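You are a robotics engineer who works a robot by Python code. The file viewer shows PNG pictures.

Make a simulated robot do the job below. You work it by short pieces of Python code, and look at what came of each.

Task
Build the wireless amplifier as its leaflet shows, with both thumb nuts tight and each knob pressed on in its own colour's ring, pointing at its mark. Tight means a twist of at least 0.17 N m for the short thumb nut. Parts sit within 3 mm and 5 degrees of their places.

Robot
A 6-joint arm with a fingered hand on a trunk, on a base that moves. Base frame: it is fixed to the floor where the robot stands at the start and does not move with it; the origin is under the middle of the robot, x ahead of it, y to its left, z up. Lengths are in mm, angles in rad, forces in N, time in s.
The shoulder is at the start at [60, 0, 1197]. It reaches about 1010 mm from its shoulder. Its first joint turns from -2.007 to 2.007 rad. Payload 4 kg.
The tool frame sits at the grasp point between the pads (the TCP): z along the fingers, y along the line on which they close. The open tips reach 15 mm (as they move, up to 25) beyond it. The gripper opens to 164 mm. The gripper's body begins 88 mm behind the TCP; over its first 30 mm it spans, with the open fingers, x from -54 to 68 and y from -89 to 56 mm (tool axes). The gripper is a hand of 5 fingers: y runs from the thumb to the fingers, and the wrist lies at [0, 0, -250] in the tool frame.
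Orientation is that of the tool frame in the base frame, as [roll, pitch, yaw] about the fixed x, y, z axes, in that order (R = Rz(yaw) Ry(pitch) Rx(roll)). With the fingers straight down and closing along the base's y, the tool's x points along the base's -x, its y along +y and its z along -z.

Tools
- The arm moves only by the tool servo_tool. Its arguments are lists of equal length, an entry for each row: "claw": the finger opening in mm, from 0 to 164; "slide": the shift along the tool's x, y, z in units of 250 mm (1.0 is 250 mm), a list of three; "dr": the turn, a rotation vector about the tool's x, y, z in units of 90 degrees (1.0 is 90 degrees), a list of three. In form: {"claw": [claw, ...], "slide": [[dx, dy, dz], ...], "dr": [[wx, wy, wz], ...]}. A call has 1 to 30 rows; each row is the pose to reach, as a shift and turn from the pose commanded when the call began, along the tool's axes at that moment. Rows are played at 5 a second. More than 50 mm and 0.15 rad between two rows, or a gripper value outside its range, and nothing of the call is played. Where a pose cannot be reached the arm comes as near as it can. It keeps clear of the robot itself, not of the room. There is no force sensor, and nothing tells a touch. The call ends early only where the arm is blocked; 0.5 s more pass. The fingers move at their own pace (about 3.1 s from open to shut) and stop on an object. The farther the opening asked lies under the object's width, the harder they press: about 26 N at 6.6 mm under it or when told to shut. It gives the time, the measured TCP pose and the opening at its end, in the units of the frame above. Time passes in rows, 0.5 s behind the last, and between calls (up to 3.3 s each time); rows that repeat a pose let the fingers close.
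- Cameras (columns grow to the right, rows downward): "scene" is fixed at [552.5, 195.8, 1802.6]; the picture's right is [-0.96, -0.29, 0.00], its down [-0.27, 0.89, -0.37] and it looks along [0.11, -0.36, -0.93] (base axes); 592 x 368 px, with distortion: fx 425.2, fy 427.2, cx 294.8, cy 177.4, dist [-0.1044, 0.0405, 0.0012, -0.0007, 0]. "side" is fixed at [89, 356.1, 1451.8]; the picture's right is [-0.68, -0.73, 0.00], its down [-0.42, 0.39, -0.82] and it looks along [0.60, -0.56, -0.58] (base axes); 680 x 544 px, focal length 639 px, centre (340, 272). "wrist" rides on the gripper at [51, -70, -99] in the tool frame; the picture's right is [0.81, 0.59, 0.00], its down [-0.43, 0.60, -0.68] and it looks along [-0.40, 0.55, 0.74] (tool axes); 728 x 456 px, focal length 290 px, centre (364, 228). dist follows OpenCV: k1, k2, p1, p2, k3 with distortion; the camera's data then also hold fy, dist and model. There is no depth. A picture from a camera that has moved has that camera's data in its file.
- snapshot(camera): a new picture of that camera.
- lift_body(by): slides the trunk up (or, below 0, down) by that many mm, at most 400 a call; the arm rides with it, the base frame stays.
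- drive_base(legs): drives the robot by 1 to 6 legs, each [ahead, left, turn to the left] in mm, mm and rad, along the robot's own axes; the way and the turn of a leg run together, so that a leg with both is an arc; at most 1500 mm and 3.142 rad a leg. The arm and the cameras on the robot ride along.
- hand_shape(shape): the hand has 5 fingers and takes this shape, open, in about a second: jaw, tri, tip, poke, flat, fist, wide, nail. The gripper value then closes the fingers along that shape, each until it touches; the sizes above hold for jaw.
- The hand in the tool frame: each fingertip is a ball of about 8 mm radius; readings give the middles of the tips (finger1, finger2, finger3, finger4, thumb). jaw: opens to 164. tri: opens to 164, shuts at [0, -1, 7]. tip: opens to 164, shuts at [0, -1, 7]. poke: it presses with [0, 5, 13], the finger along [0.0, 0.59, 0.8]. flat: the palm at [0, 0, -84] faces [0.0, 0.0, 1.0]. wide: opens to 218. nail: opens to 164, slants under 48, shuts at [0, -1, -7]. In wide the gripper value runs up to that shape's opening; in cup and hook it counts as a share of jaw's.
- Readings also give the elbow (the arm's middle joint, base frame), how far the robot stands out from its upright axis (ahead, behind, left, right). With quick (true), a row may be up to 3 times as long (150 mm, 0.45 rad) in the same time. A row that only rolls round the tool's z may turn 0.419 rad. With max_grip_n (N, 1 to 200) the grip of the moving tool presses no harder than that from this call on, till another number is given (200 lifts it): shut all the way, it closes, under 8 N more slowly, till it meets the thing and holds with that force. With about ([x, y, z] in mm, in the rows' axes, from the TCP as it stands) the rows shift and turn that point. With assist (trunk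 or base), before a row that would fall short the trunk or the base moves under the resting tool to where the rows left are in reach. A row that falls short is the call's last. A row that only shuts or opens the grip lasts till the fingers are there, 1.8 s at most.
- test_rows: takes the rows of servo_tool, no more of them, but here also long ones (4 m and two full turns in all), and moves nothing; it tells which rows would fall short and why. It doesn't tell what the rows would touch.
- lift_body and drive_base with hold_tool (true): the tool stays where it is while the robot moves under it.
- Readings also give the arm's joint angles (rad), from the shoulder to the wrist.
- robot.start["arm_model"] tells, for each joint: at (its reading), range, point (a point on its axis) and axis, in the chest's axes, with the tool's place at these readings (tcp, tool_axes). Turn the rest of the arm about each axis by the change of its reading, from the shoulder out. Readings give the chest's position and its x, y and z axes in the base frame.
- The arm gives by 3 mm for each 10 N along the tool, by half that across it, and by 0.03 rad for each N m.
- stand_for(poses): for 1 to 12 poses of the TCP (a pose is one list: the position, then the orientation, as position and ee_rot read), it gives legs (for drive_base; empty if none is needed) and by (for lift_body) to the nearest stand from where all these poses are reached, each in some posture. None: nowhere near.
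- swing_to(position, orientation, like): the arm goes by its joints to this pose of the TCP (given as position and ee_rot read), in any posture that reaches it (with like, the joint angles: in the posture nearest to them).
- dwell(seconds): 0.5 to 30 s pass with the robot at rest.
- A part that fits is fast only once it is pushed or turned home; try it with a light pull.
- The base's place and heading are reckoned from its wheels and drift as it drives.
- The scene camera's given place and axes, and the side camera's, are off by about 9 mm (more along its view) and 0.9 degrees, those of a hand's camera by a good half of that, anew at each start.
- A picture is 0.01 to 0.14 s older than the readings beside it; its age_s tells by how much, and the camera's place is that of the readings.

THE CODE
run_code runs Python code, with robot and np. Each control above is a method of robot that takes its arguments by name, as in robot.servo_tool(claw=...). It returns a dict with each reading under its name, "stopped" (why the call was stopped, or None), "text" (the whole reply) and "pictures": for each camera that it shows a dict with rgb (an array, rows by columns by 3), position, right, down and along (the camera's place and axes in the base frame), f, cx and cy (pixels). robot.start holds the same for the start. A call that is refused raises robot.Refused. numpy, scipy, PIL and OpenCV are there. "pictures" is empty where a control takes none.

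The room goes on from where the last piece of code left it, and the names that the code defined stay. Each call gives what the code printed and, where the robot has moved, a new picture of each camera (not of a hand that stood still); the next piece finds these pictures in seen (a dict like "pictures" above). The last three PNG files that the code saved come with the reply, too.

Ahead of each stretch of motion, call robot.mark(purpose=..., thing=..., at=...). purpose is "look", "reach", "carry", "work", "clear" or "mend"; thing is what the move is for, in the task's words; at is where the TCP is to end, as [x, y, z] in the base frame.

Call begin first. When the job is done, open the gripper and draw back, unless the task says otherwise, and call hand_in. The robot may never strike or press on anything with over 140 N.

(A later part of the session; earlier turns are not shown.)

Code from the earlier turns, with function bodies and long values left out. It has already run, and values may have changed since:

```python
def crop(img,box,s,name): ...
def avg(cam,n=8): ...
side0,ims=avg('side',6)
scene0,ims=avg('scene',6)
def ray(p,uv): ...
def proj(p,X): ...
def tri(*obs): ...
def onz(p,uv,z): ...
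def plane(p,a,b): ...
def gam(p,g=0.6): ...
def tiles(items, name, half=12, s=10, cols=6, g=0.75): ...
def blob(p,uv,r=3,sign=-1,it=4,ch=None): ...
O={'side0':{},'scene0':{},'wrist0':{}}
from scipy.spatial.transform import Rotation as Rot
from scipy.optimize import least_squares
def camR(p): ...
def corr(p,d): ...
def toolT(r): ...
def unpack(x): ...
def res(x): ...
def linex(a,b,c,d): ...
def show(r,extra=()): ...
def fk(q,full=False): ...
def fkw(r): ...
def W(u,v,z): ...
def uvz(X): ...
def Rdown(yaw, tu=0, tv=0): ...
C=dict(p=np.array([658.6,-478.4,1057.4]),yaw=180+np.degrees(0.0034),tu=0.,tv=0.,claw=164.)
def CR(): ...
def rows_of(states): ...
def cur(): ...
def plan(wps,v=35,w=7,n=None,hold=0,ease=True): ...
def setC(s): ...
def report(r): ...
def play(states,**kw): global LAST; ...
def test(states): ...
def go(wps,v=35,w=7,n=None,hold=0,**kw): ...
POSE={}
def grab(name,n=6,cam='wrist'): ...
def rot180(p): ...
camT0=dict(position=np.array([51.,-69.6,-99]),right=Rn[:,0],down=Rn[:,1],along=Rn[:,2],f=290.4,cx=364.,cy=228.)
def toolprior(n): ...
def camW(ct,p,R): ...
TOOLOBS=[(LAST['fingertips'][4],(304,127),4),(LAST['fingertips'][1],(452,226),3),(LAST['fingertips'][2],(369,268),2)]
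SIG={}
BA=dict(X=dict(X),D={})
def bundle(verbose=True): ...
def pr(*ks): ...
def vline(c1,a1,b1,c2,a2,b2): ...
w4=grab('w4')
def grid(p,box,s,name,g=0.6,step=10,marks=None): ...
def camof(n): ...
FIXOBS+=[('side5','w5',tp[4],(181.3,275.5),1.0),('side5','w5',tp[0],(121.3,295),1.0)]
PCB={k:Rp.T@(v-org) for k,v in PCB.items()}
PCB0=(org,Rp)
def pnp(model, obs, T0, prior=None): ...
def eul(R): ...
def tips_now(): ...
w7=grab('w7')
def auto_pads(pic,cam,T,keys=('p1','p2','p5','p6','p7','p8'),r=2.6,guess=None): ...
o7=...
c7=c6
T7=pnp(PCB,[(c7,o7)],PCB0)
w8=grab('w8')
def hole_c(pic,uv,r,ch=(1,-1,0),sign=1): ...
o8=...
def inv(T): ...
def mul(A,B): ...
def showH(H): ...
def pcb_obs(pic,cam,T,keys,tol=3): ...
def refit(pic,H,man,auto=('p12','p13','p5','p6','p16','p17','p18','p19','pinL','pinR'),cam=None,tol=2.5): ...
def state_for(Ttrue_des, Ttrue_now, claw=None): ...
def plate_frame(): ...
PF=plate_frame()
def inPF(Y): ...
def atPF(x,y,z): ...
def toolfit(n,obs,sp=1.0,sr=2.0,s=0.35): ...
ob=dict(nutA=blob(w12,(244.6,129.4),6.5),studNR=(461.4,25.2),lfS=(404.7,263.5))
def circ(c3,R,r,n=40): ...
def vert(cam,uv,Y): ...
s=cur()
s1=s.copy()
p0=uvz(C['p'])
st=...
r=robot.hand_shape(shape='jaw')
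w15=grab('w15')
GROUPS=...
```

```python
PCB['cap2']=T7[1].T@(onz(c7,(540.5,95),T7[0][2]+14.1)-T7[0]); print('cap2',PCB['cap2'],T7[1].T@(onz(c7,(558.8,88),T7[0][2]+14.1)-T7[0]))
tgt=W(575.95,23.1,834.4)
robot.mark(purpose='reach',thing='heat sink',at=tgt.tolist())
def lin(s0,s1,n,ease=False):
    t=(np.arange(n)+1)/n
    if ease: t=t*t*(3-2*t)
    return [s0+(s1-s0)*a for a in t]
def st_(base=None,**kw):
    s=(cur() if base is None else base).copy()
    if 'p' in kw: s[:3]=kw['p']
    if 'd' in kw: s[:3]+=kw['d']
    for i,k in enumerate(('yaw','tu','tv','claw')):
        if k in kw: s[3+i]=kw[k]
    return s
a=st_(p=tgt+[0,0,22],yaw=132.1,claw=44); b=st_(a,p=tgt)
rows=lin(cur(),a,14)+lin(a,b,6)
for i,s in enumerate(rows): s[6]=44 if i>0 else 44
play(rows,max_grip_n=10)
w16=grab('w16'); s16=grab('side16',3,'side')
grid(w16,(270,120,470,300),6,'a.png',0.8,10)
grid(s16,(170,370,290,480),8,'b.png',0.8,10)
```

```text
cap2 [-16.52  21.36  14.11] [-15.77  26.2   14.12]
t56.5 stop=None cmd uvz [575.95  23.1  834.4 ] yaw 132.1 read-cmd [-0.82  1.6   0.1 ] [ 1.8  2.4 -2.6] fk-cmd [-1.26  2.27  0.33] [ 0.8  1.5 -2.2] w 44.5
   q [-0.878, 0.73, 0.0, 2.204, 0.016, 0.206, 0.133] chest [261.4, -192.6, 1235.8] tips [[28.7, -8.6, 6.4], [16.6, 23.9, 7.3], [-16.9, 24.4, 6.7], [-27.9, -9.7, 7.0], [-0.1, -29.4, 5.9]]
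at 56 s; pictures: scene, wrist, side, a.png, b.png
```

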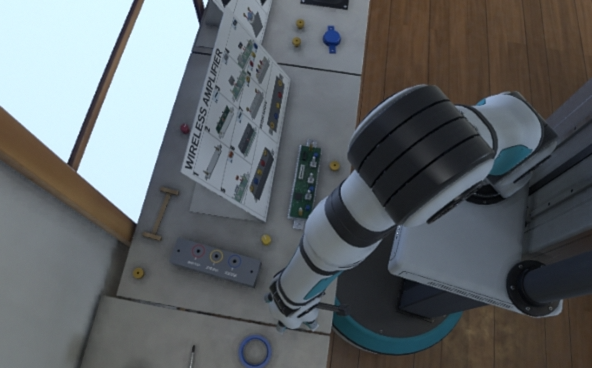

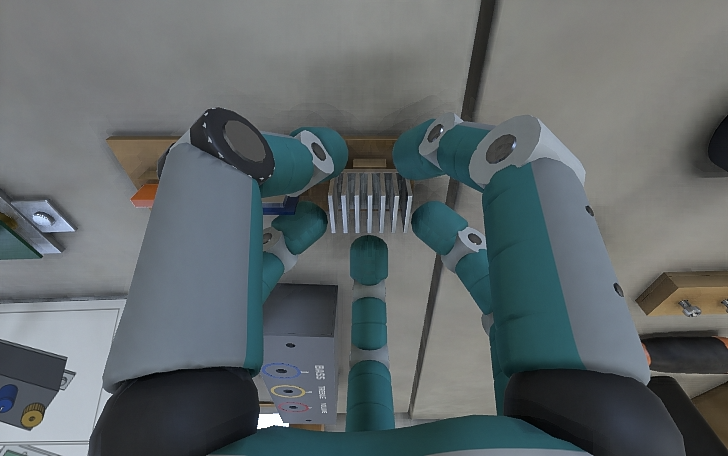

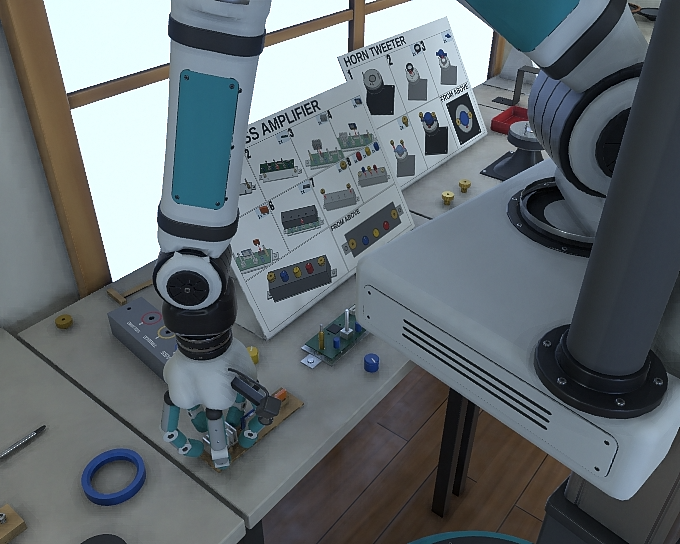

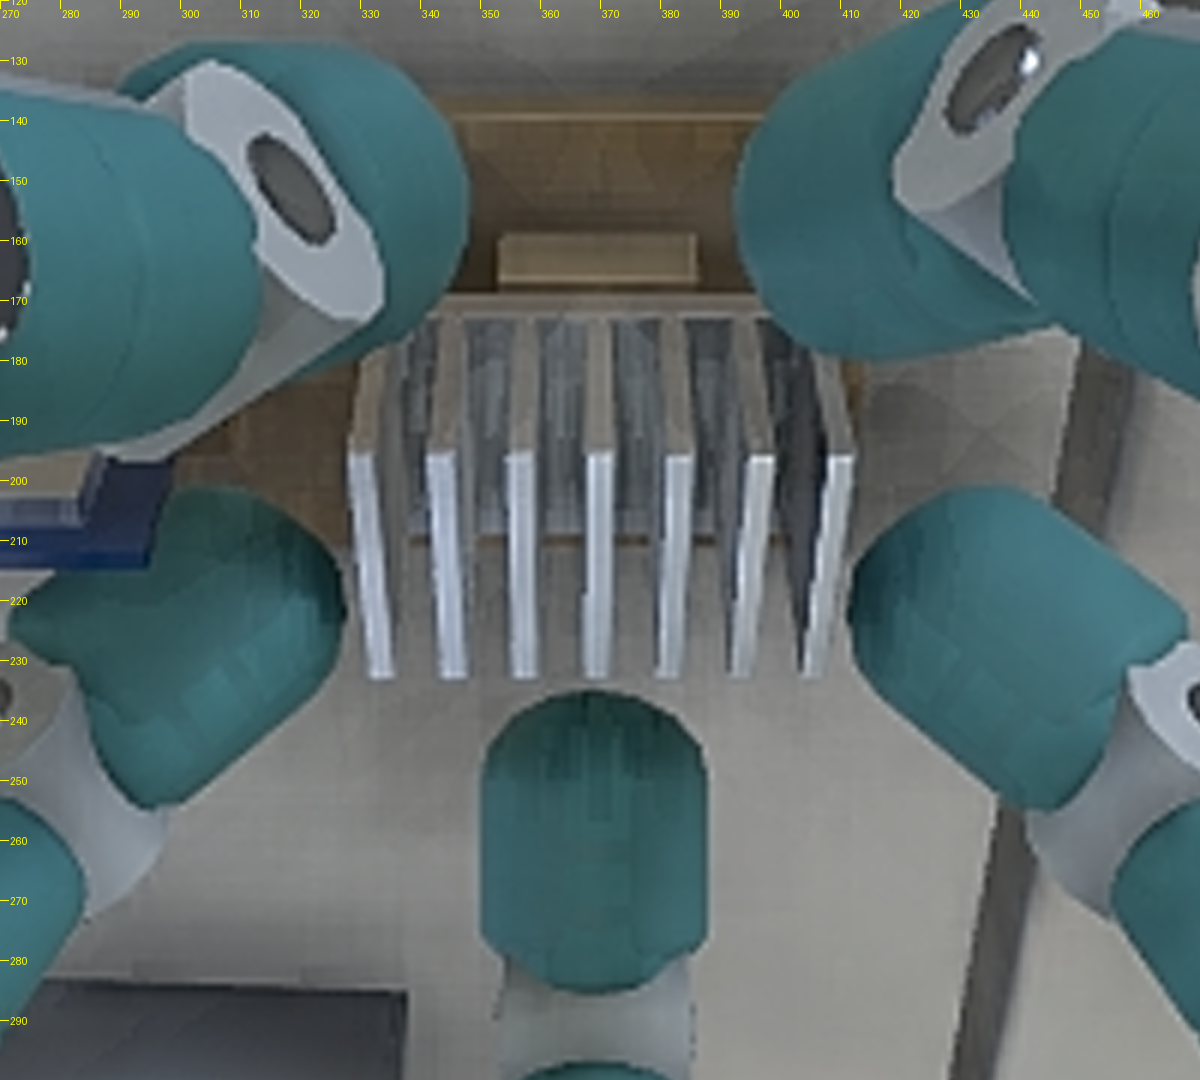

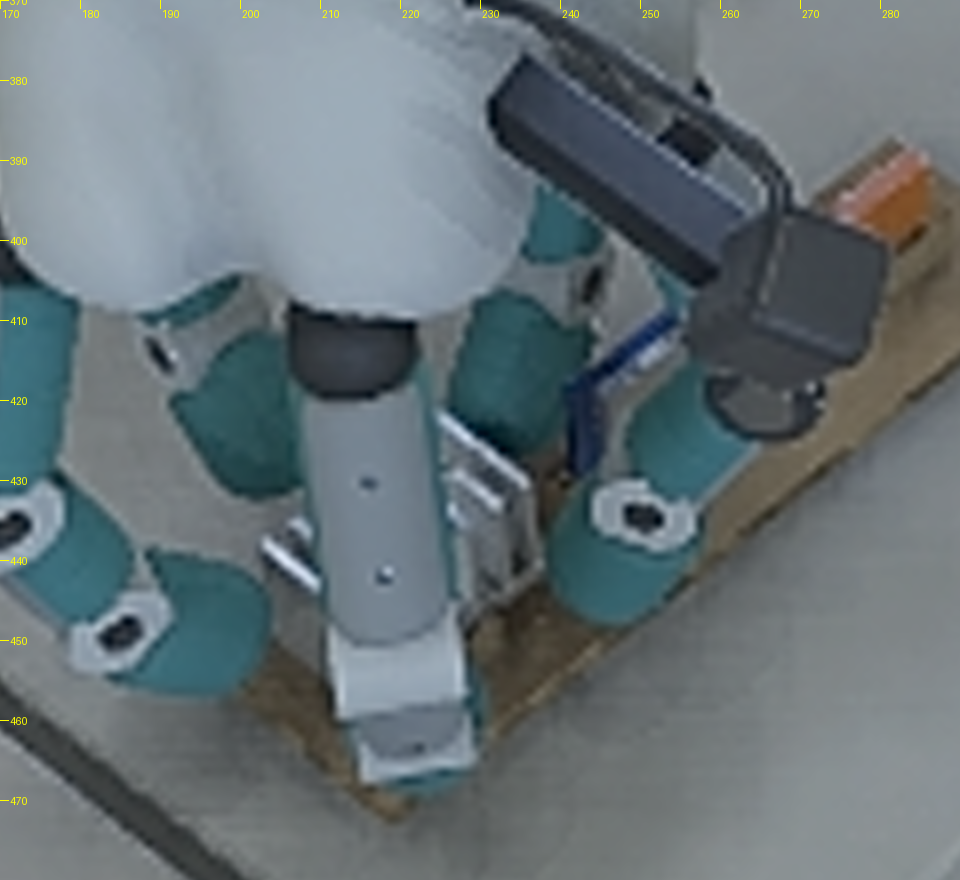

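```python
O['w16']=dict(hs_LN=(412.2,195.7),hs_LF=(407.2,233.1),hs_RN=(327.9,195.1),hs_RF=(331.6,233.1),cov_h2=blob(w16,(290.5,345),4.5),cov_b=blob(w16,(281,371),5),cov_y=blob(w16,(289,392),4.5),hol1=(106.3,137.3),bt_L=(294.4,213.4),can_L=(283.3,202.8))
tiles([(k,w16,v) for k,v in O['w16'].items()],'b.png',half=8,s=11,cols=5,g=0.8)
bundle(False); pr('hs_LN','hs_LF','hs_RN','hs_RF','hs_bLN','postN','tabBL')
Tt=BA['T']['w16']; print('true-cmd',uvz(Tt[0]-C['p']))
for k in ('hs_LN','hs_LF','hs_RN','hs_RF'): print(Tt[1].T@(BA['X'][k]-Tt[0]))
s=st_(claw=0); play([s,s],max_grip_n=12)
w17=grab('w17')
grid(w17,(290,130,450,280),8,'a.png',0.8,10)
```

```text
cost 98.1 n 666 312 outliers [('side0', 'pcbLN', array([ 0.8, -0. ])), ('scene0', 'hol1', array([-0.4,  1.2])), ('wrist0', 'tabBL', array([ 4. , -1.4])), ('wrist1', 'plNL', array([-2.2,  0.3]))]
he [-2.68  1.26  3.55  0.91 -1.61 -2.58] +- [0.58 0.67 0.94 1.21 1.49 1.6 ] cam in tool [ 46.88 -68.48 -97.23]
hs_LN [565.94  42.43 831.7 ]
hs_LF [588.03  41.74 831.64]
hs_RN [564.64   6.57 831.65]
hs_RF [586.97   5.72 831.61]
hs_bLN [565.89  42.43 810.5 ]
postN [ 598.   -193.29  854.01]
tabBL [987.72  72.62 799.21]
true-cmd [-0.91  1.09  0.18]
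[20.2   2.66  2.92]
[ 7.28 20.58  2.93]
[ -8.8  -18.47   2.94]
[-21.99  -0.43   2.92]
t58.0 stop=None cmd uvz [575.95  23.1  834.4 ] yaw 132.1 read-cmd [-0.93  1.51  0.1 ] [ 1.8  2.4 -2.6] fk-cmd [-1.26  2.27  0.3 ] [ 0.8  1.6 -2.2] w 28.0
   q [-0.878, 0.73, 0.0, 2.204, 0.016, 0.206, 0.133] chest [261.4, -192.6, 1235.8] tips [[15.8, -8.5, 5.0], [14.6, 19.2, 6.2], [-9.9, 13.9, 6.3], [-23.5, -7.1, 6.3], [-0.5, -18.8, 5.1]]
at 58 s; pictures: scene, wrist, side, b.png, a.png
```

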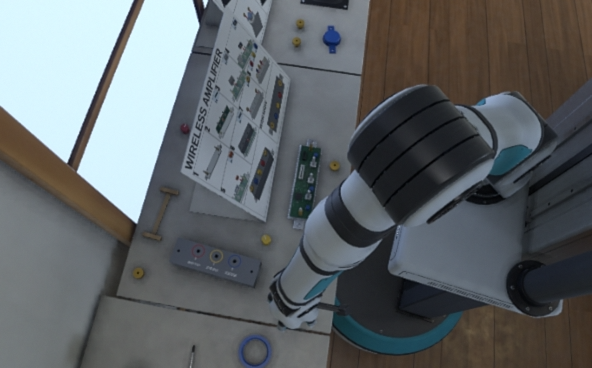

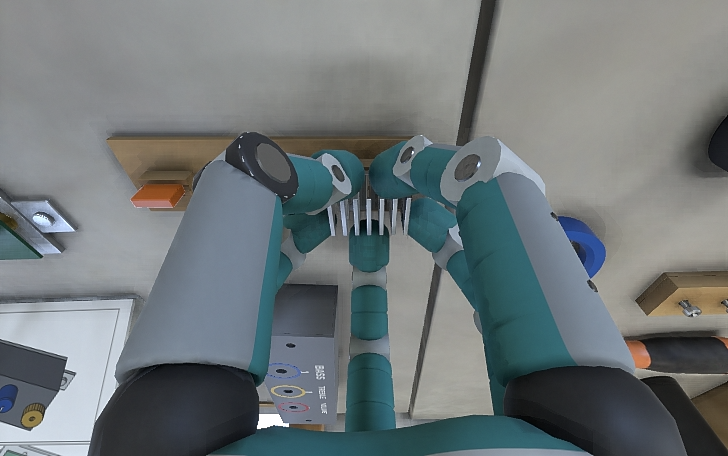

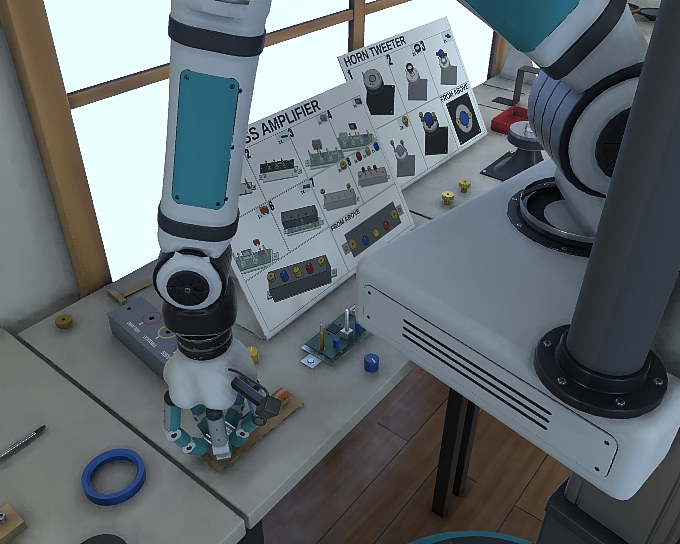

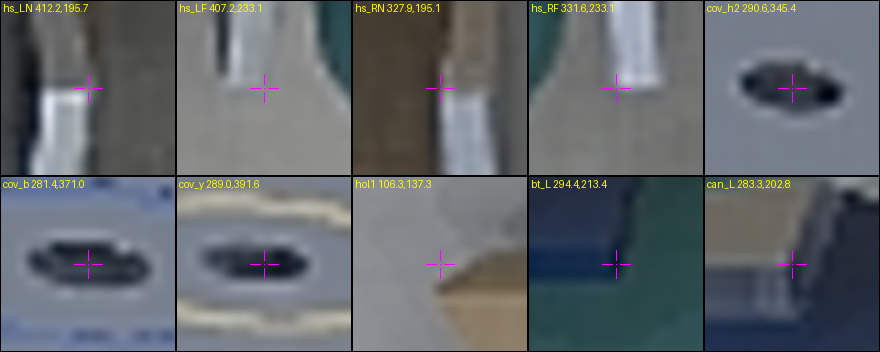

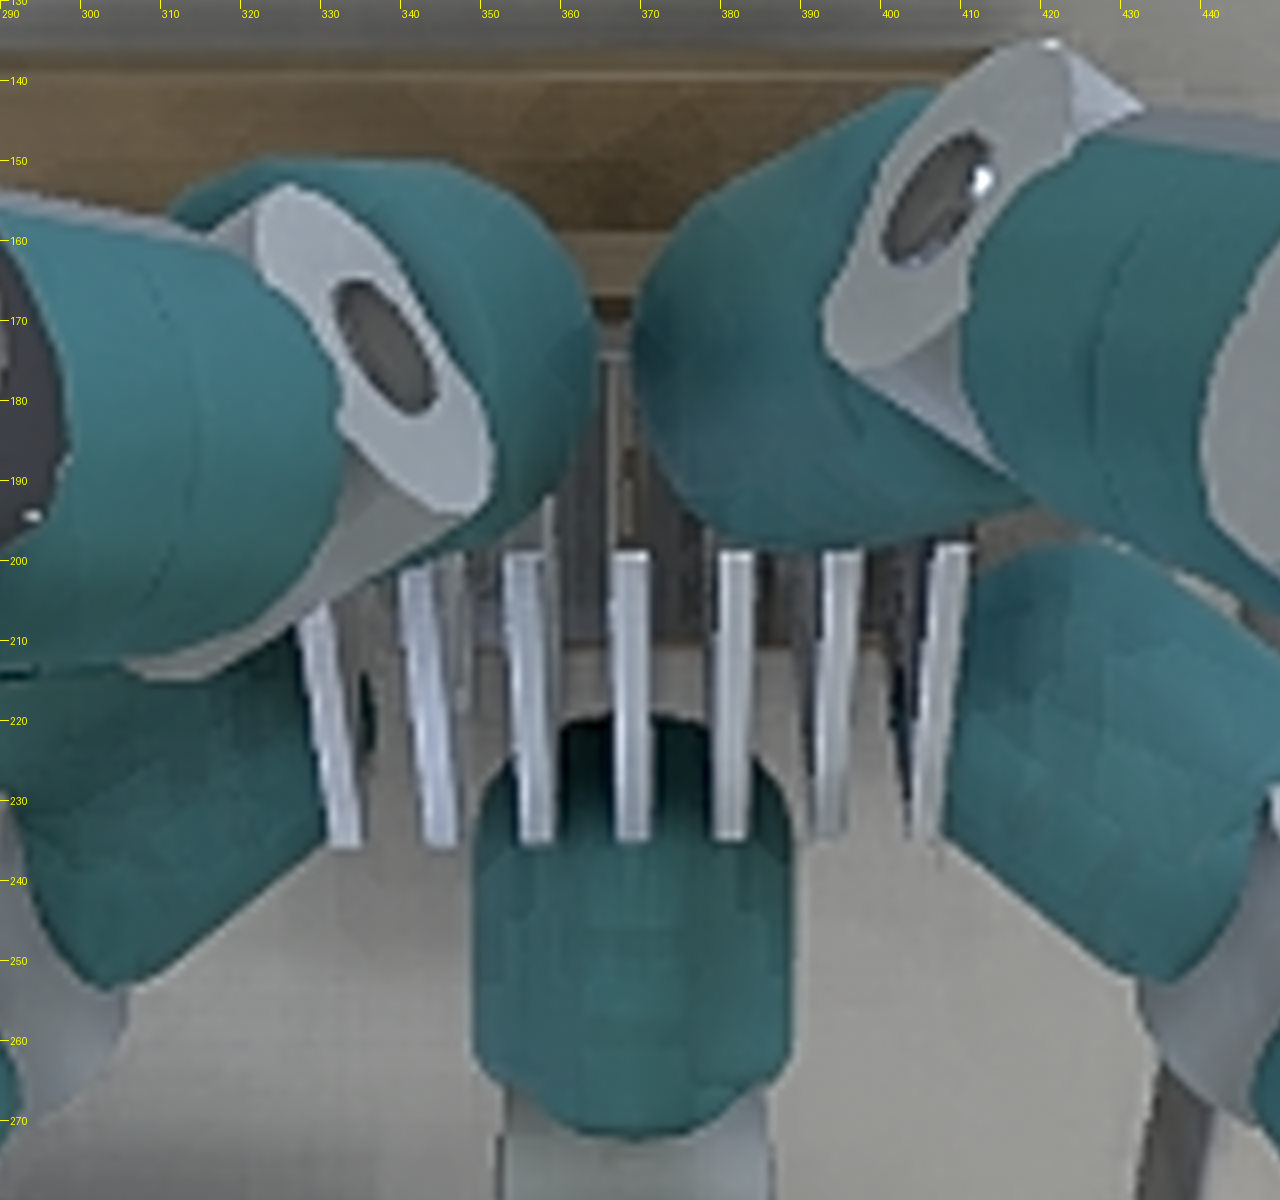

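```python
print(tips_now())
O['w16'].update(hol1=(105.6,139.6))
hsx=np.array([11.68,43.8,0]); 
tgt=atPF(11.68-2.3,43.8,68)-W(-0.3,1.4,0.6)
robot.mark(purpose='carry',thing='heat sink',at=tgt.tolist())
p0=uvz(C['p'])
st=plan([dict(d=[0,0,16]),dict(p=W(p0[0]+3,p0[1]-15,885)),dict(p=W(598,-130,906)),dict(p=tgt+W(-2,25,22),yaw=134.5),dict(p=tgt,yaw=134.9)],v=20)
print(len(st)); play(st)
w18=grab('w18')
grid(w18,(240,60,500,300),5,'a.png',0.8,10)
```

```text
[[ 16.65  -8.04   5.4 ]
 [ 16.6   18.87   6.4 ]
 [ -9.11  14.51   6.4 ]
 [-22.22  -6.78   6.4 ]
 [  1.96 -18.62   5.4 ]]
18
t62.1 stop=None cmd uvz [ 608.5  -238.92  877.16] yaw 134.9 read-cmd [-1.08  1.88 -0.46] [-1.8  3.3 -1.4] fk-cmd [-2.8   1.51  0.68] [-2.3  1.7  1.5] w 28.1
   q [-0.138, 0.534, 0.0, 2.447, -0.005, 0.162, -0.639] chest [261.1, -194.9, 1236.7] tips [[17.7, -6.6, 5.8], [13.9, 19.7, 6.7], [-10.8, 13.3, 5.1], [-23.4, -8.2, 6.4], [0.3, -20.2, 5.4]]
at 62 s; pictures: scene, wrist, side, a.png
```

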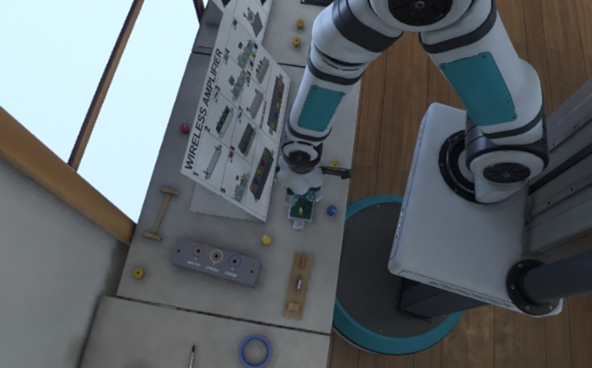

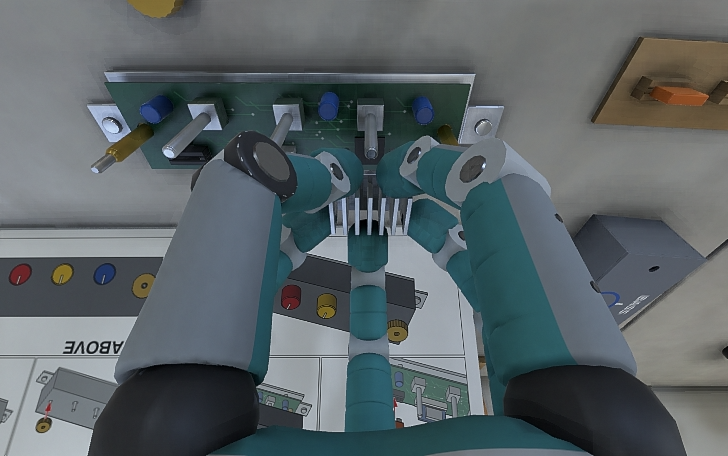

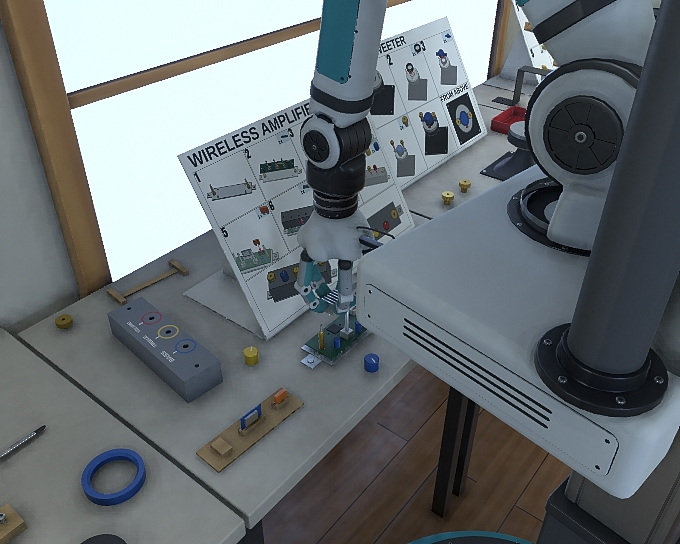

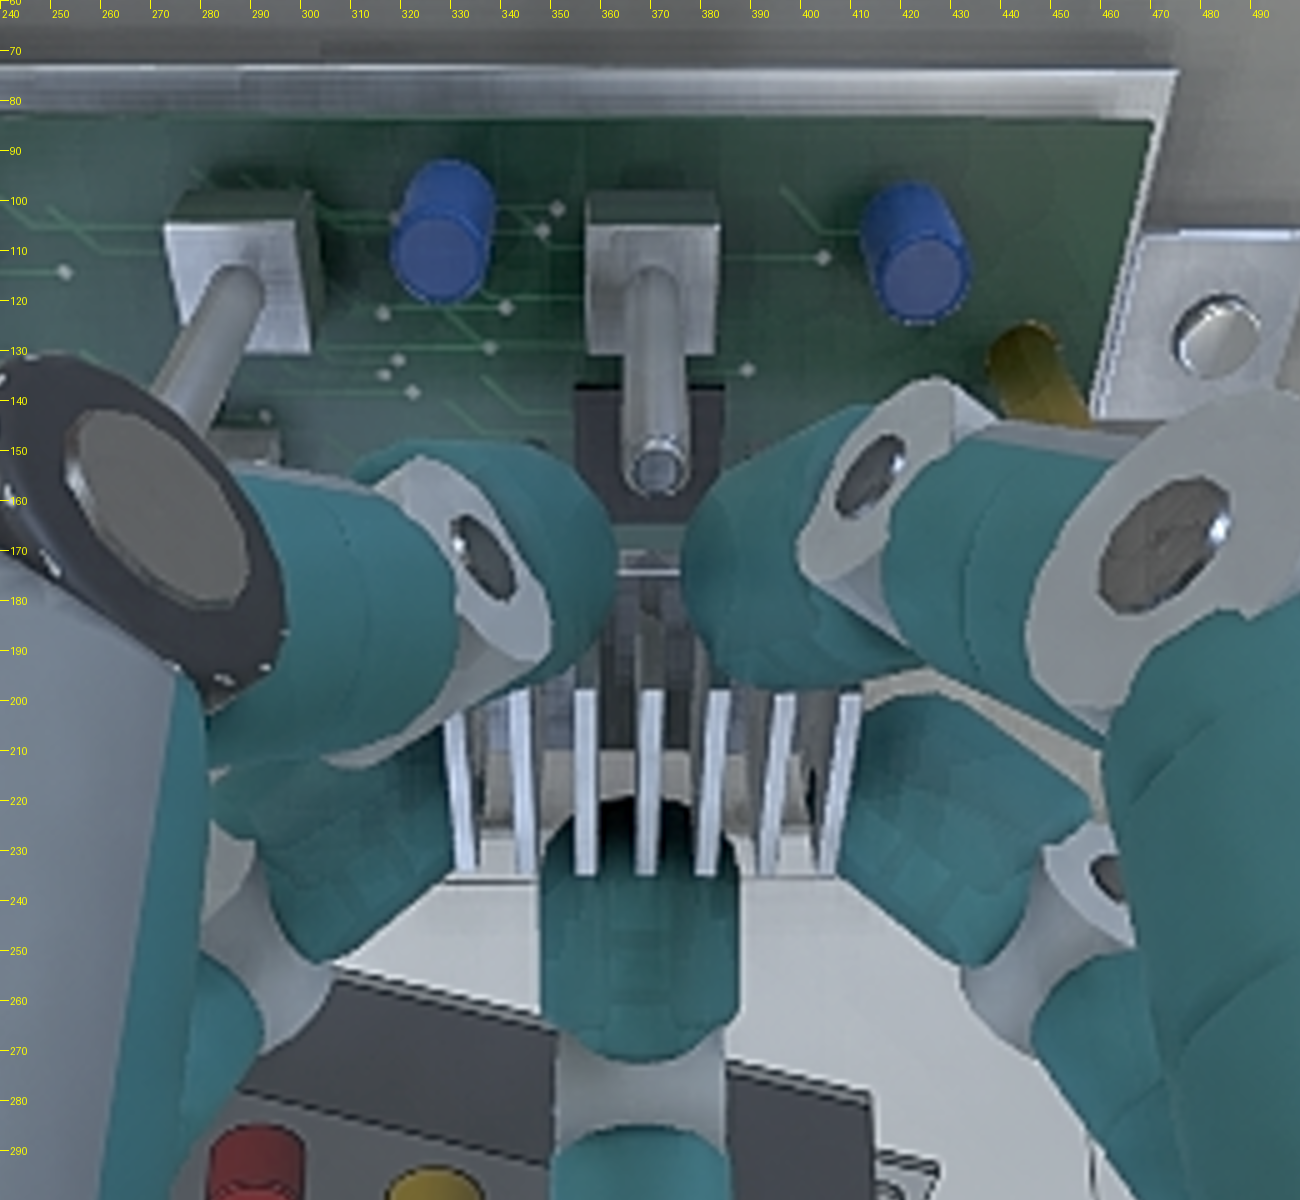

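```python
from scipy.ndimage import map_coordinates, gaussian_filter, binary_dilation
def tealmask(p,d=2):
    im=p['rgb'].astype(float); r,g,b=im[...,0],im[...,1],im[...,2]
    return binary_dilation((g>1.28*r+2)&(b>1.25*r+2)&(b<1.32*g)&(b>0.93*g),iterations=d)
def edge_obs(p,cam,T,edges,rng=2.0,step=1.0,mask=None,ch=None,minstr=4):
    im=p['rgb'].astype(float); im=im.mean(2) if ch is None else im@np.array(ch,float); im=gaussian_filter(im,0.6)
    out=[]
    for ei,e in enumerate(edges):
        A,B,pol=e[:3]; A=np.array(A,float);B=np.array(B,float)
        a,b=proj(cam,[T[0]+T[1]@A,T[0]+T[1]@B]); L=np.linalg.norm(b-a); n=max(1,int(L/step))
        t=(np.arange(n)+.5)/n; Pm=A+np.outer(t,B-A); uv=np.atleast_2d(proj(cam,T[0]+Pm@T[1].T)); nr=np.array([-(b-a)[1],(b-a)[0]])/L
        ss=np.arange(-rng-.5,rng+.51,0.1)
        for ti,q in zip(t,uv):
            if not(3<q[0]<im.shape[1]-3 and 3<q[1]<im.shape[0]-3): continue
            if mask is not None and mask[int(q[1]),int(q[0])]: continue
            pts=q+np.outer(ss,nr); v=map_coordinates(im,[pts[:,1]-.5,pts[:,0]-.5],order=3,prefilter=False)
            g=v[10:]-v[:-10]; g=np.abs(g) if pol==0 else g*pol; j=np.argmax(g)
            if 0<j<len(g)-1 and g[j]>minstr: out.append((ei,ti,q+nr*ss[j+5],nr,g[j]))
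    return out
def edge_res(cam,T,edges,ob):
    Pm=np.array([np.array(edges[o[0]][0],float)*(1-o[1])+np.array(edges[o[0]][1],float)*o[1] for o in ob])
    uv=np.atleast_2d(proj(cam,T[0]+Pm@T[1].T)); return ((uv-np.array([o[2] for o in ob]))*np.array([o[3] for o in ob])).sum(1)
def pert(T,x): return T[0]+x[:3],T[1]@Rot.from_rotvec(np.radians(x[3:6])).as_matrix()
def edge_fit(p,cam,T,edges,rngs=(3,1.5,1.2),prior=(3,3,3,5,5,5),mask=None,ch=None,wt=0.5,minstr=4):
    T0=T; x=np.zeros(6)
    for rng in rngs:
        ob=edge_obs(p,cam,pert(T0,x),edges,rng,mask=mask,ch=ch,minstr=minstr)
        so=least_squares(lambda x:np.r_[edge_res(cam,pert(T0,x),edges,ob)/wt,x/np.array(prior)],x,loss='soft_l1'); x=so.x
    r=edge_res(cam,pert(T0,x),edges,ob); sg=np.sqrt(np.diag(np.linalg.inv(so.jac.T@so.jac)))
    print('edges',len(ob),'rms %.2f'%np.sqrt(np.mean(r**2)),'dx',x,'+-',sg); return pert(T0,x)
def draw_edges(cam,T,edges): return [proj(cam,[T[0]+T[1]@np.array(e[0],float),T[0]+T[1]@np.array(e[1],float)]) for e in edges]
def hs_edges(pitch=5.69,th=1.9,hw=11.1,h=21.15,hb=3.0):
    E=[]
    for i in range(7):
        y=(i-3)*pitch
        E+=[((-hw+.7,y-th/2,h),(hw-.7,y-th/2,h),-1),((-hw+.7,y+th/2,h),(hw-.7,y+th/2,h),1),((-hw,y-th/4,h),(-hw,y+th/4,h),1),((hw,y-th/4,h),(hw,y+th/4,h),-1)]
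    E+=[((-hw,-2,0),(-hw,2,0),0),((-hw,-3.5,hb),(-hw,-1.5,hb),0),((-hw,1.5,hb),(-hw,3.5,hb),0)]
    for i in (1,2,3,4): E.append(((hw,(i-3)*pitch+2,hb),(hw,(i-2)*pitch-2,hb),0))
    return E
bundle(False); X=BA['X']
c_=np.mean([X[k] for k in ('hs_LN','hs_LF','hs_RN','hs_RF')],0)-[0,0,21.15]; HS0=(c_,Rot.from_euler('z',8-1.9,degrees=True).as_matrix())
c16,c15=BA['cams']['w16'],BA['cams']['w15']
par=np.array([5.69,1.9,11.1,3.0]); x=np.zeros(6)
for it in range(3):
    E=hs_edges(par[0],par[1],par[2],21.15,par[3]); obs=[(c,edge_obs(p,c,pert(HS0,x),E,1.3,mask=tealmask(p,1))) for p,c in ((w16,c16),(w15,c15))]
    def f(z):
        E=hs_edges(z[6],z[7],z[8],21.15,z[9]); return np.r_[np.concatenate([edge_res(c,pert(HS0,z[:6]),E,o) for c,o in obs])/0.5,z[:6]/[.5,.5,.2,.05,.05,1]]
    z=least_squares(f,np.r_[x,par],loss='soft_l1').x; x,par=z[:6],z[6:]
print(x,par); HS0=pert(HS0,x); EH=hs_edges(par[0],par[1],par[2],21.15,par[3]); print(uvz(HS0[0]),eul(HS0[1]))
ct=BA['ct']; Hh0=mul(inv(BA['T']['w16']),HS0)
Hh16=edge_fit(w16,ct,Hh0,EH,(1.3,1.2),mask=tealmask(w16,1))
Hh=edge_fit(w18,ct,Hh0,EH,(3.5,2,1.3,1.2),mask=tealmask(w18,1))
grid(w18,(315,160,425,245),12,'a.png',0.8,10,draw_edges(ct,Hh,EH))
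```

```text
cost 98.6 n 666 312 outliers [('side0', 'pcbLN', array([ 0.8, -0.1])), ('scene0', 'hol1', array([-0.6,  1. ])), ('wrist0', 'tabBL', array([ 4. , -1.4])), ('wrist1', 'plNL', array([-2.2,  0.3]))]
he [-2.73  1.33  3.58  0.87 -1.41 -1.77] +- [0.58 0.67 0.94 1.21 1.5  1.61] cam in tool [ 46.79 -68.46 -97.27]
[ 0.26  0.11 -0.43  0.01  0.02 -0.13] [ 5.71  1.86 10.98  3.1 ]
[576.67  24.25 810.19] [ 0.01  0.02 -2.03]
edges 516 rms 0.19 dx [ 0.16 -0.08 -0.11  0.15  0.4  -0.06] +- [0.11 0.11 0.1  0.33 0.19 0.11]
edges 419 rms 0.29 dx [-0.26  0.24 -0.77 -0.27  1.03 -0.62] +- [0.16 0.18 0.13 0.55 0.31 0.13]
at 62 s; pictures: a.png
```

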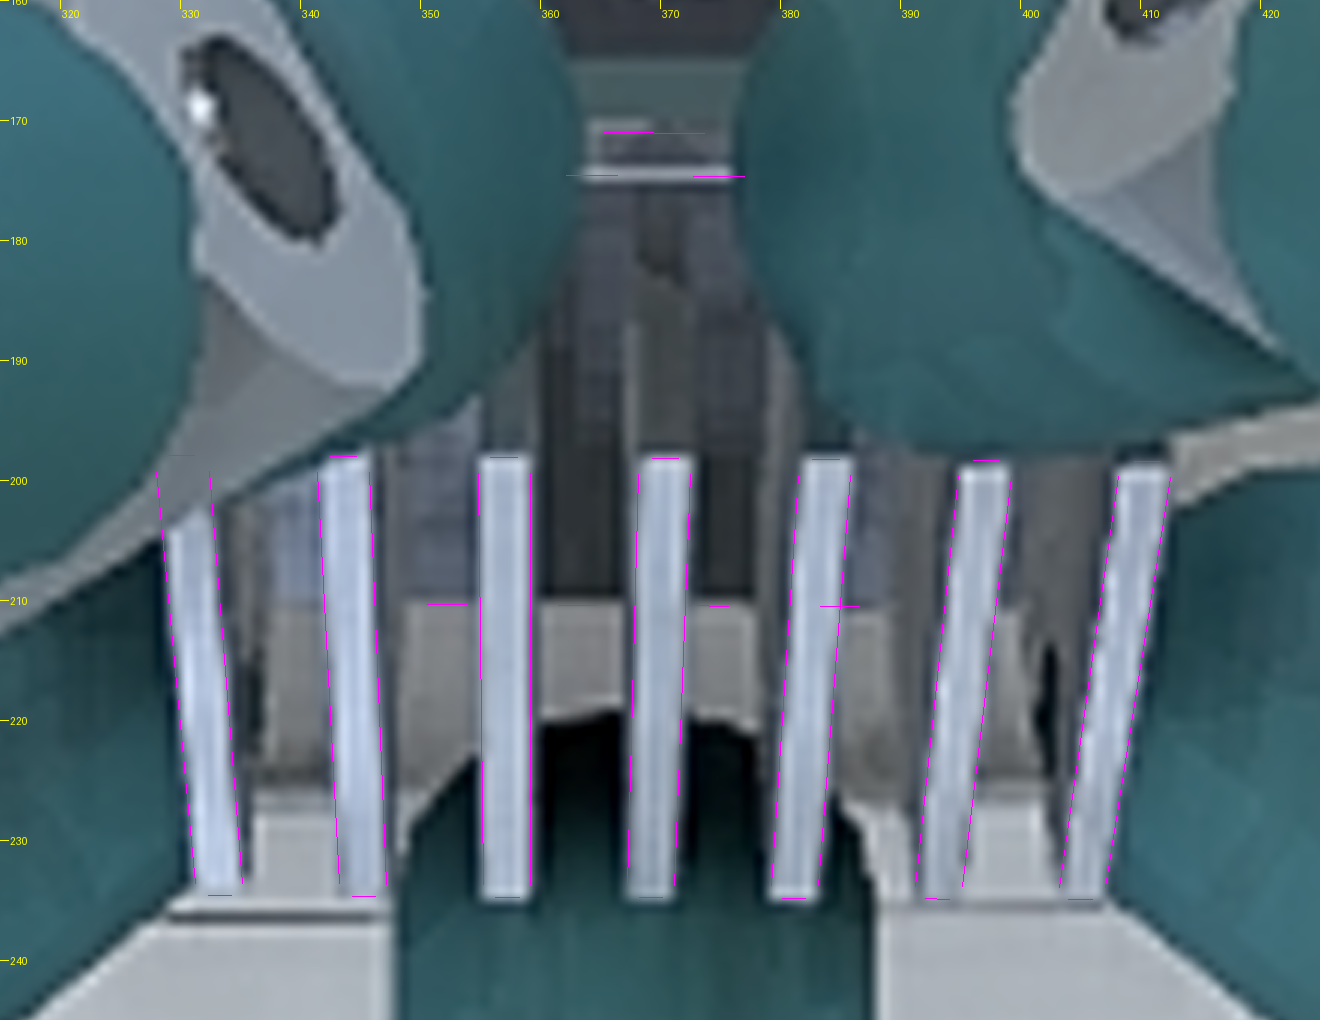

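```python
O['w18']=dict(plNR=(475.8,73.8),plFR=(103.8,72.3),tabNRa=(505,106.5),tabFRa=(86.5,104),postF=(95.3,168.8),lfA=(145,285.5),lfT=None,cov_h2=blob(w18,(654.3,268.8),5.5),hol1=(639,37.5))
O['w18'].pop('lfT')
c18=camof('w18')
tiles([(k,w18,v) for k,v in O['w18'].items()]+[(k+'?',w18,proj(c18,BA['X'][k])) for k in ('lfB','lfS','lfA','postF','tabNLa','tabFLa','plFL','fu_RN','covBa')],'b.png',half=8,s=11,cols=6,g=0.8)
Tb0=(PF[0],PF[1])
o18=pcb_obs(w18,c18,Tb0,['p1','p2','p6','p7','p10','p11','p12','p13','p14','p16','p17'],tol=3); print(o18)
o18.update(shaft1=(371.3,154.2),shaft3=(168.6,152.3),pot1b=(384,105),cap3=None); o18.pop('cap3')
grid(w18,(80,60,330,185),5,'a.png',0.8,10,[v for v in o18.values()])
```

```text
{'p1': (232.73, 109.76), 'p2': (252.94, 114.4), 'p6': (322.55, 138.45), 'p7': (319.74, 132.03), 'p10': (316.72, 122.76), 'p11': (337.91, 129.55), 'p12': (351.54, 101.85), 'p13': (348.56, 106.16), 'p14': (316.95, 134.96), 'p16': (404.59, 111.55), 'p17': (389.52, 133.99)}
at 62 s; pictures: b.png, a.png
```

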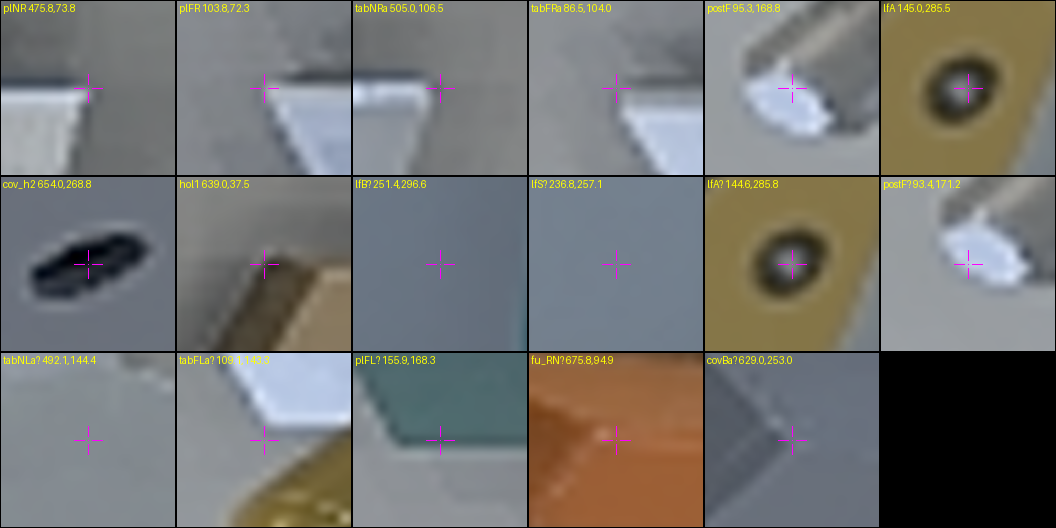

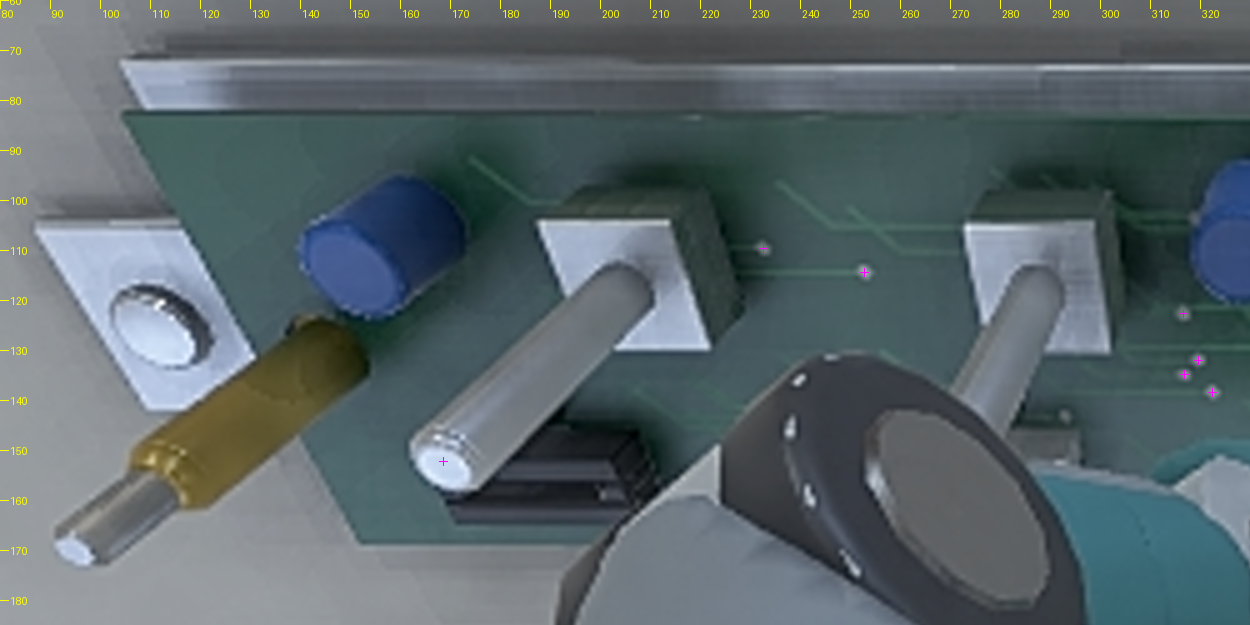

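```python
O['w18'].update(plFR=(103.6,72.3),tabNRa=(504.4,107.3),tabFRa=(86.6,105.3),postF=(94.9,170.1),lfA=(144.4,285.6),tabFLa=(109.3,142),hol1=(643.7,37.7),covBa=(628.8,252.8),fu_RN=(674.5,94.3))
o18.update(pcbRN=(104.3,82.2),pcbRF=(151.9,169),pcbLN=(470.7,84),pot3a=(187.3,104),pot3b=(213.8,104),pot3c=(222.3,130),cap3=(149.8,113.8),shaft3=(168.5,153),cap1=(424.3,115.6))
EPO={}; EP0={}; LEVEL=set(); BODY={k:'pcb' for k in list(PCB)}
def bundle(verbose=False,nfev=15):
    views=[n for n in O if O[n]]; wv=[n for n in views if n in POSE and POSE[n]['cam']=='wrist']
    pri={n:toolprior(n) for n in wv}
    names=sorted({k for n in views for k in O[n] if sum(k in O[m] for m in views)>=2}); idx={k:i for i,k in enumerate(names)}
    eps=sorted({e for (n,b),e in EPO.items() if n in views}); keys=['side','scene','he']+wv+eps; nk=len(keys)
    VO={}
    for n in views:
        ks=[k for k in O[n] if k in idx]
        if ks: VO[n]=(ks,np.array([idx[k] for k in ks]),np.array([O[n][k] for k in ks],float),np.array([SIG.get((n,k),0.8 if k[:4] in('leaf','tabB','foot') or k=='tabFR' else (0.2 if k[0]=='p' and k[1:].isdigit() else 0.35)) for k in ks]),
             {e:np.array([BODY.get(k)==b for k in ks]) for (m,b),e in EPO.items() if m==n})
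    GI=[np.array([idx[k] for k in g if k in idx]) for g in GROUPS]; GI=[g for g in GI if len(g)>1]
    def build(x):
        D={k:x[6*i:6*i+6] for i,k in enumerate(keys)}; Xa=x[6*nk:].reshape(-1,3)
        ct=corr(camT0,D['he']); cams={}; T={}; fs,fc=corr(side0,D['side']),corr(scene0,D['scene'])
        for n in views:
            if n in wv: T[n]=(pri[n][0]+D[n][:3],Rot.from_rotvec(D[n][3:]/1000).as_matrix()@pri[n][1]); cams[n]=camW(ct,*T[n])
            else: cams[n]=fs if n.startswith('side') else fc
        for e in eps:
            T0,piv=EP0[e]; dR=Rot.from_rotvec(D[e][3:]/1000).as_matrix(); T[e]=(piv+D[e][:3]+dR@(T0[0]-piv),dR@T0[1])
        return D,Xa,ct,cams,T
    def res(x,det=None):
        D,Xa,ct,cams,T=build(x); r=[]
        for k in ('side','scene'): r+=[D[k][:3]/np.array([6,6,9]),D[k][3:]/11]
        r+=[D['he'][:3]/np.array([3,3,5]),D['he'][3:]/6]
        for n in wv: r+=[D[n][:3]/(np.array([4,4,.6]) if n=='wrist0' else POSE[n].get('sp',0.7)),D[n][3:]/(np.array([1.5,1.5,6]) if n=='wrist0' else POSE[n].get('sr',1.5))]
        for e in eps: r+=[D[e]/30]+([T[e][1][:2,2]*1000/1.0] if e in LEVEL else [])
        for n,(ks,ii,uv,s,em) in VO.items():
            Y=Xa[ii].copy()
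            for e,m in em.items(): Y[m]=T[e][0]+Y[m]@T[e][1].T
            e=np.atleast_2d(proj(cams[n],Y))-uv; r.append((e/s[:,None]).ravel())
            if det is not None: det+=[(n,k,ee.round(1).tolist()) for k,ee,ss in zip(ks,e,s) if np.abs(ee/ss).max()>2.5]
        for Y,uv,s in TOOLOBS: r.append((proj(ct,Y)-uv)/s)
        for n,m,Y,uv,s in FIXOBS: r.append((proj(cams[n],T[m][0]+T[m][1]@np.array(Y))-uv)/s)
        for g in GI: z=Xa[g,2]; r.append((z-z.mean())/0.2)
        return np.concatenate(r)
    x0=np.r_[np.concatenate([BA['D'].get(k,np.zeros(6)) for k in keys]),np.zeros(3*len(names))]
    cams=build(x0)[3]
    def init(k):
        if k in BA['X']: return BA['X'][k]
        if BODY.get(k)=='pcb' and k in PCB: return PCB0[0]+PCB0[1]@PCB[k]
        return tri(*[(cams[n],O[n][k]) for n in views if k in O[n]])[0]
    x0[6*nk:]=np.concatenate([init(k) for k in names])
    sol=least_squares(res,x0,loss='soft_l1',f_scale=1.5,max_nfev=nfev,ftol=1e-4)
    D,Xa,ct,cams,T=build(sol.x); BA.update(D=D,X={k:Xa[i].copy() for k,i in idx.items()},ct=ct,cams=cams,T=T); det=[]; res(sol.x,det)
    sg=np.sqrt(np.diag(np.linalg.pinv(sol.jac.T@sol.jac)))
    print('cost',round(sol.cost,1),'n',len(sol.fun),len(sol.x),'outliers',det); print('he',D['he'],'+-',sg[12:18],'cam in tool',ct['position'])
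    for n in (wv if verbose else wv[-2:]): print(n,'true-cmd',uvz(T[n][0]-POSE[n]['cmd'][:3]),(Rot.from_matrix(T[n][1]@Rdown(*POSE[n]['cmd'][3:6]).T).as_rotvec()*1000).round(1))
EP0['pcb7']=(mul(T7,inv(PCB0)),T7[0]); EP0['pcbS']=(mul(PF,inv(PCB0)),PF[0]); LEVEL|={'pcb7','pcbS'}
for n in ('w7','w8'): EPO[(n,'pcb')]='pcb7'
EPO[('w18','pcb')]='pcbS'; O['w18'].update(o18)
O['w7']=dict(o7); O['w8']=dict(o8); O['w8'].pop('pcbLF'); O['w8'].update(pcbLF=(593.5,124.3))
O['w7'].update({k:blob(w7,uv,2.4,1) for k,uv in dict(p10=(504.5,122),p11=(541.8,113.5),p12=(560.5,56.5),p13=(556,66.3),p14=(508,139)).items()})
O['w8'].update({k:blob(w8,uv,r,sg) for k,uv,r,sg in (('pinL',(497.3,148.4),4.5,-1),('p16',(490.2,100.7),2.4,1),('p17',(484.6,134.4),2.4,1),('p18',(531.5,147.4),2.4,1),('p19',(519.5,156.2),2.4,1))},footL=(239.3,104.8))
O['w4'].update({k:blob(w4,uv,2.2,1) for k,uv in dict(p16=(557.7,11.2),p18=(587.3,60.4),p19=(575.8,70.2),p12=(494.8,42.7),p13=(493.2,49.2)).items()})
GROUPS[6]=['pcbLN','pcbLF','pcbRN','pcbRF','pcb_h1','pcb_h2','pinR','pinL']+['p%d'%i for i in range(1,20)]
import time; t0=time.time(); bundle(True); print(time.time()-t0)
def pcb_model():
    global PCB0,SEAT
    X=BA['X']; org=(X['pcb_h1']+X['pcb_h2'])/2; ey=X['pcb_h1']-X['pcb_h2']; ey[2]=0; ey/=np.linalg.norm(ey); Rp=np.array([np.cross(ey,[0,0,1]),ey,[0,0,1]]).T
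    PCB0=(org,Rp)
    for k in BODY:
        if BODY[k]=='pcb' and k in X: PCB[k]=Rp.T@(X[k]-org)
    SEAT=mul(BA['T'][CUR_EP],PCB0)
CUR_EP='pcbS'; pcb_model(); PF=plate_frame()
for k in ('pinL','pinR','pcb_h1','shaft1','shaft2','shaft3','wsRN','wsRF','pcbLN','pcbRN','pcbRF','pcbLF','cap1'): print(k,PCB[k])
print('seat',inPF(SEAT[0]),eul(SEAT[1]),eul(PF[1]))
```

```text
cost 129.4 n 876 372 outliers [('scene0', 'hol1', [-0.6, 1.2]), ('wrist0', 'tabBL', [4.0, -1.3]), ('wrist1', 'plNL', [-2.3, 0.3])]
he [-2.82  1.38  3.48  0.86 -1.36 -1.57] +- [0.54 0.66 0.92 1.1  1.3  1.39] cam in tool [ 46.73 -68.54 -97.38]
wrist0 true-cmd [-0.71 -0.38 -0.2 ] [-0.3  1.4  2.6]
wrist1 true-cmd [ 0.24  0.44 -0.54] [-1.   1.3 -0.2]
w2 true-cmd [-0.14  0.96 -0.14] [0.1 1.9 1.9]
w3 true-cmd [ 0.    0.94 -0.7 ] [-1.5  3.2  2.1]
w4 true-cmd [-0.56  0.23 -0.47] [ 0.7  1.8 -2.1]
w5 true-cmd [-0.66  0.72 -0.  ] [-1.9  3.  -0.2]
w7 true-cmd [-0.66  1.04 -0.43] [-0.9  2.4 -0.5]
w8 true-cmd [-0.54  0.57  0.21] [-1.6  3.7 -4.2]
w11 true-cmd [-0.07  1.67  1.12] [-1.7  1.7 -5.2]
w12 true-cmd [-0.15  1.68  0.57] [-2.2  3.1  1.8]
w15 true-cmd [-0.77  1.08 -0.03] [0.5 1.4 0.5]
w16 true-cmd [-0.94  1.27  0.19] [ 1.5  2.4 -2.4]
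w18 true-cmd [-1.34  1.23  0.01] [-2.5  2.5  0.7]
8.348881959915161
pinL [12.19 57.9  -0.03]
pinR [12.16 29.8   0.  ]
pcb_h1 [-0.   88.06  0.01]
shaft1 [-11.71  43.87  49.22]
shaft2 [-11.64  -0.5   49.05]
shaft3 [-11.31 -44.71  49.22]
wsRN [  9.77 -39.05   7.58]
wsRF [ 19.29 -39.05   7.63]
pcbLN [-26.21  96.58  -0.11]
pcbRN [-26.03 -96.64  -0.12]
pcbRF [ 26.03 -96.86  -0.06]
pcbLF [26.04 96.84 -0.04]
cap1 [-14.98  71.85  14.12]
seat [-0.92  0.18  0.86] [-0.   -0.01  0.67] [0.  0.  0.7]
at 62 s; pictures: none, as the robot has not moved
```

```python
ct=BA['ct']; Hh=edge_fit(w18,ct,Hh,EH,(1.3,1.2),mask=tealmask(w18,1))
Hh_ref=mul(inv(BA['T']['w16']),HS0)
def inS(Y): return SEAT[1].T@(Y-SEAT[0])
def atS(x,y,z): return SEAT[0]+SEAT[1]@np.array([x,y,z],float)
def relS(T): return inS(T[0]),Rot.from_matrix(SEAT[1].T@T[1]).as_euler('xyz',degrees=True)
Tn=BA['T']['w18']; print('heat sink now',*relS(mul(Tn,Hh)))
def aim(Tn,H,xyz,yaw=0,tilt=False):
    # hand command that puts the held part's origin at xyz (board frame) and squares its yaw
    Td=mul((atS(*xyz),SEAT[1]@Rot.from_euler('z',yaw,degrees=True).as_matrix()),inv(H))
    if not tilt:
        e=Rot.from_matrix(Td[1]@Tn[1].T).as_rotvec(); R=Rot.from_rotvec([0,0,e[2]]).as_matrix()@Tn[1]; Td=(atS(*xyz)-R@H[0],R)
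    return state_for(Td,Tn)
wp=aim(Tn,Hh,(12.1,43.9,13)); print(wp,uvz(wp['p']-C['p']))
robot.mark(purpose='carry',thing='heat sink',at=wp['p'].tolist())
w1_=dict(wp); w1_['p']=np.r_[wp['p'][:2],C['p'][2]-3]
go([w1_,wp],v=5,w=1)
w19=grab('w19')
grid(w19,(240,90,500,300),5,'a.png',0.8,10)
```

```text
edges 419 rms 0.29 dx [-0.03 -0.07 -0.11  0.04 -0.01 -0.01] +- [0.16 0.18 0.13 0.55 0.31 0.13]
heat sink now [11.46 43.16 43.14] [-0.44  1.08 -0.35]
{'p': array([ 636.36, -151.1 ,  847.01]), 'yaw': np.float64(135.24508786301598), 'tu': np.float64(0.0007201254030342056), 'tv': np.float64(-0.000978254056183552)} [  0.63   0.73 -30.14]
t64.3 stop=None cmd uvz [ 609.14 -238.19  847.01] yaw 135.2 read-cmd [-1.66  2.25  0.09] [-3.2  1.8  0.5] fk-cmd [-1.44  1.96  0.75] [-3.5  0.7  1.4] w 27.6
   q [-0.143, 0.639, 0.0, 2.41, -0.024, 0.093, -0.621] chest [261.3, -194.9, 1236.7] tips [[17.7, -6.6, 5.8], [15.2, 19.8, 6.8], [-9.9, 13.7, 6.0], [-23.4, -8.2, 6.4], [0.3, -20.2, 5.4]]
at 64 s; pictures: scene, wrist, side, a.png
```

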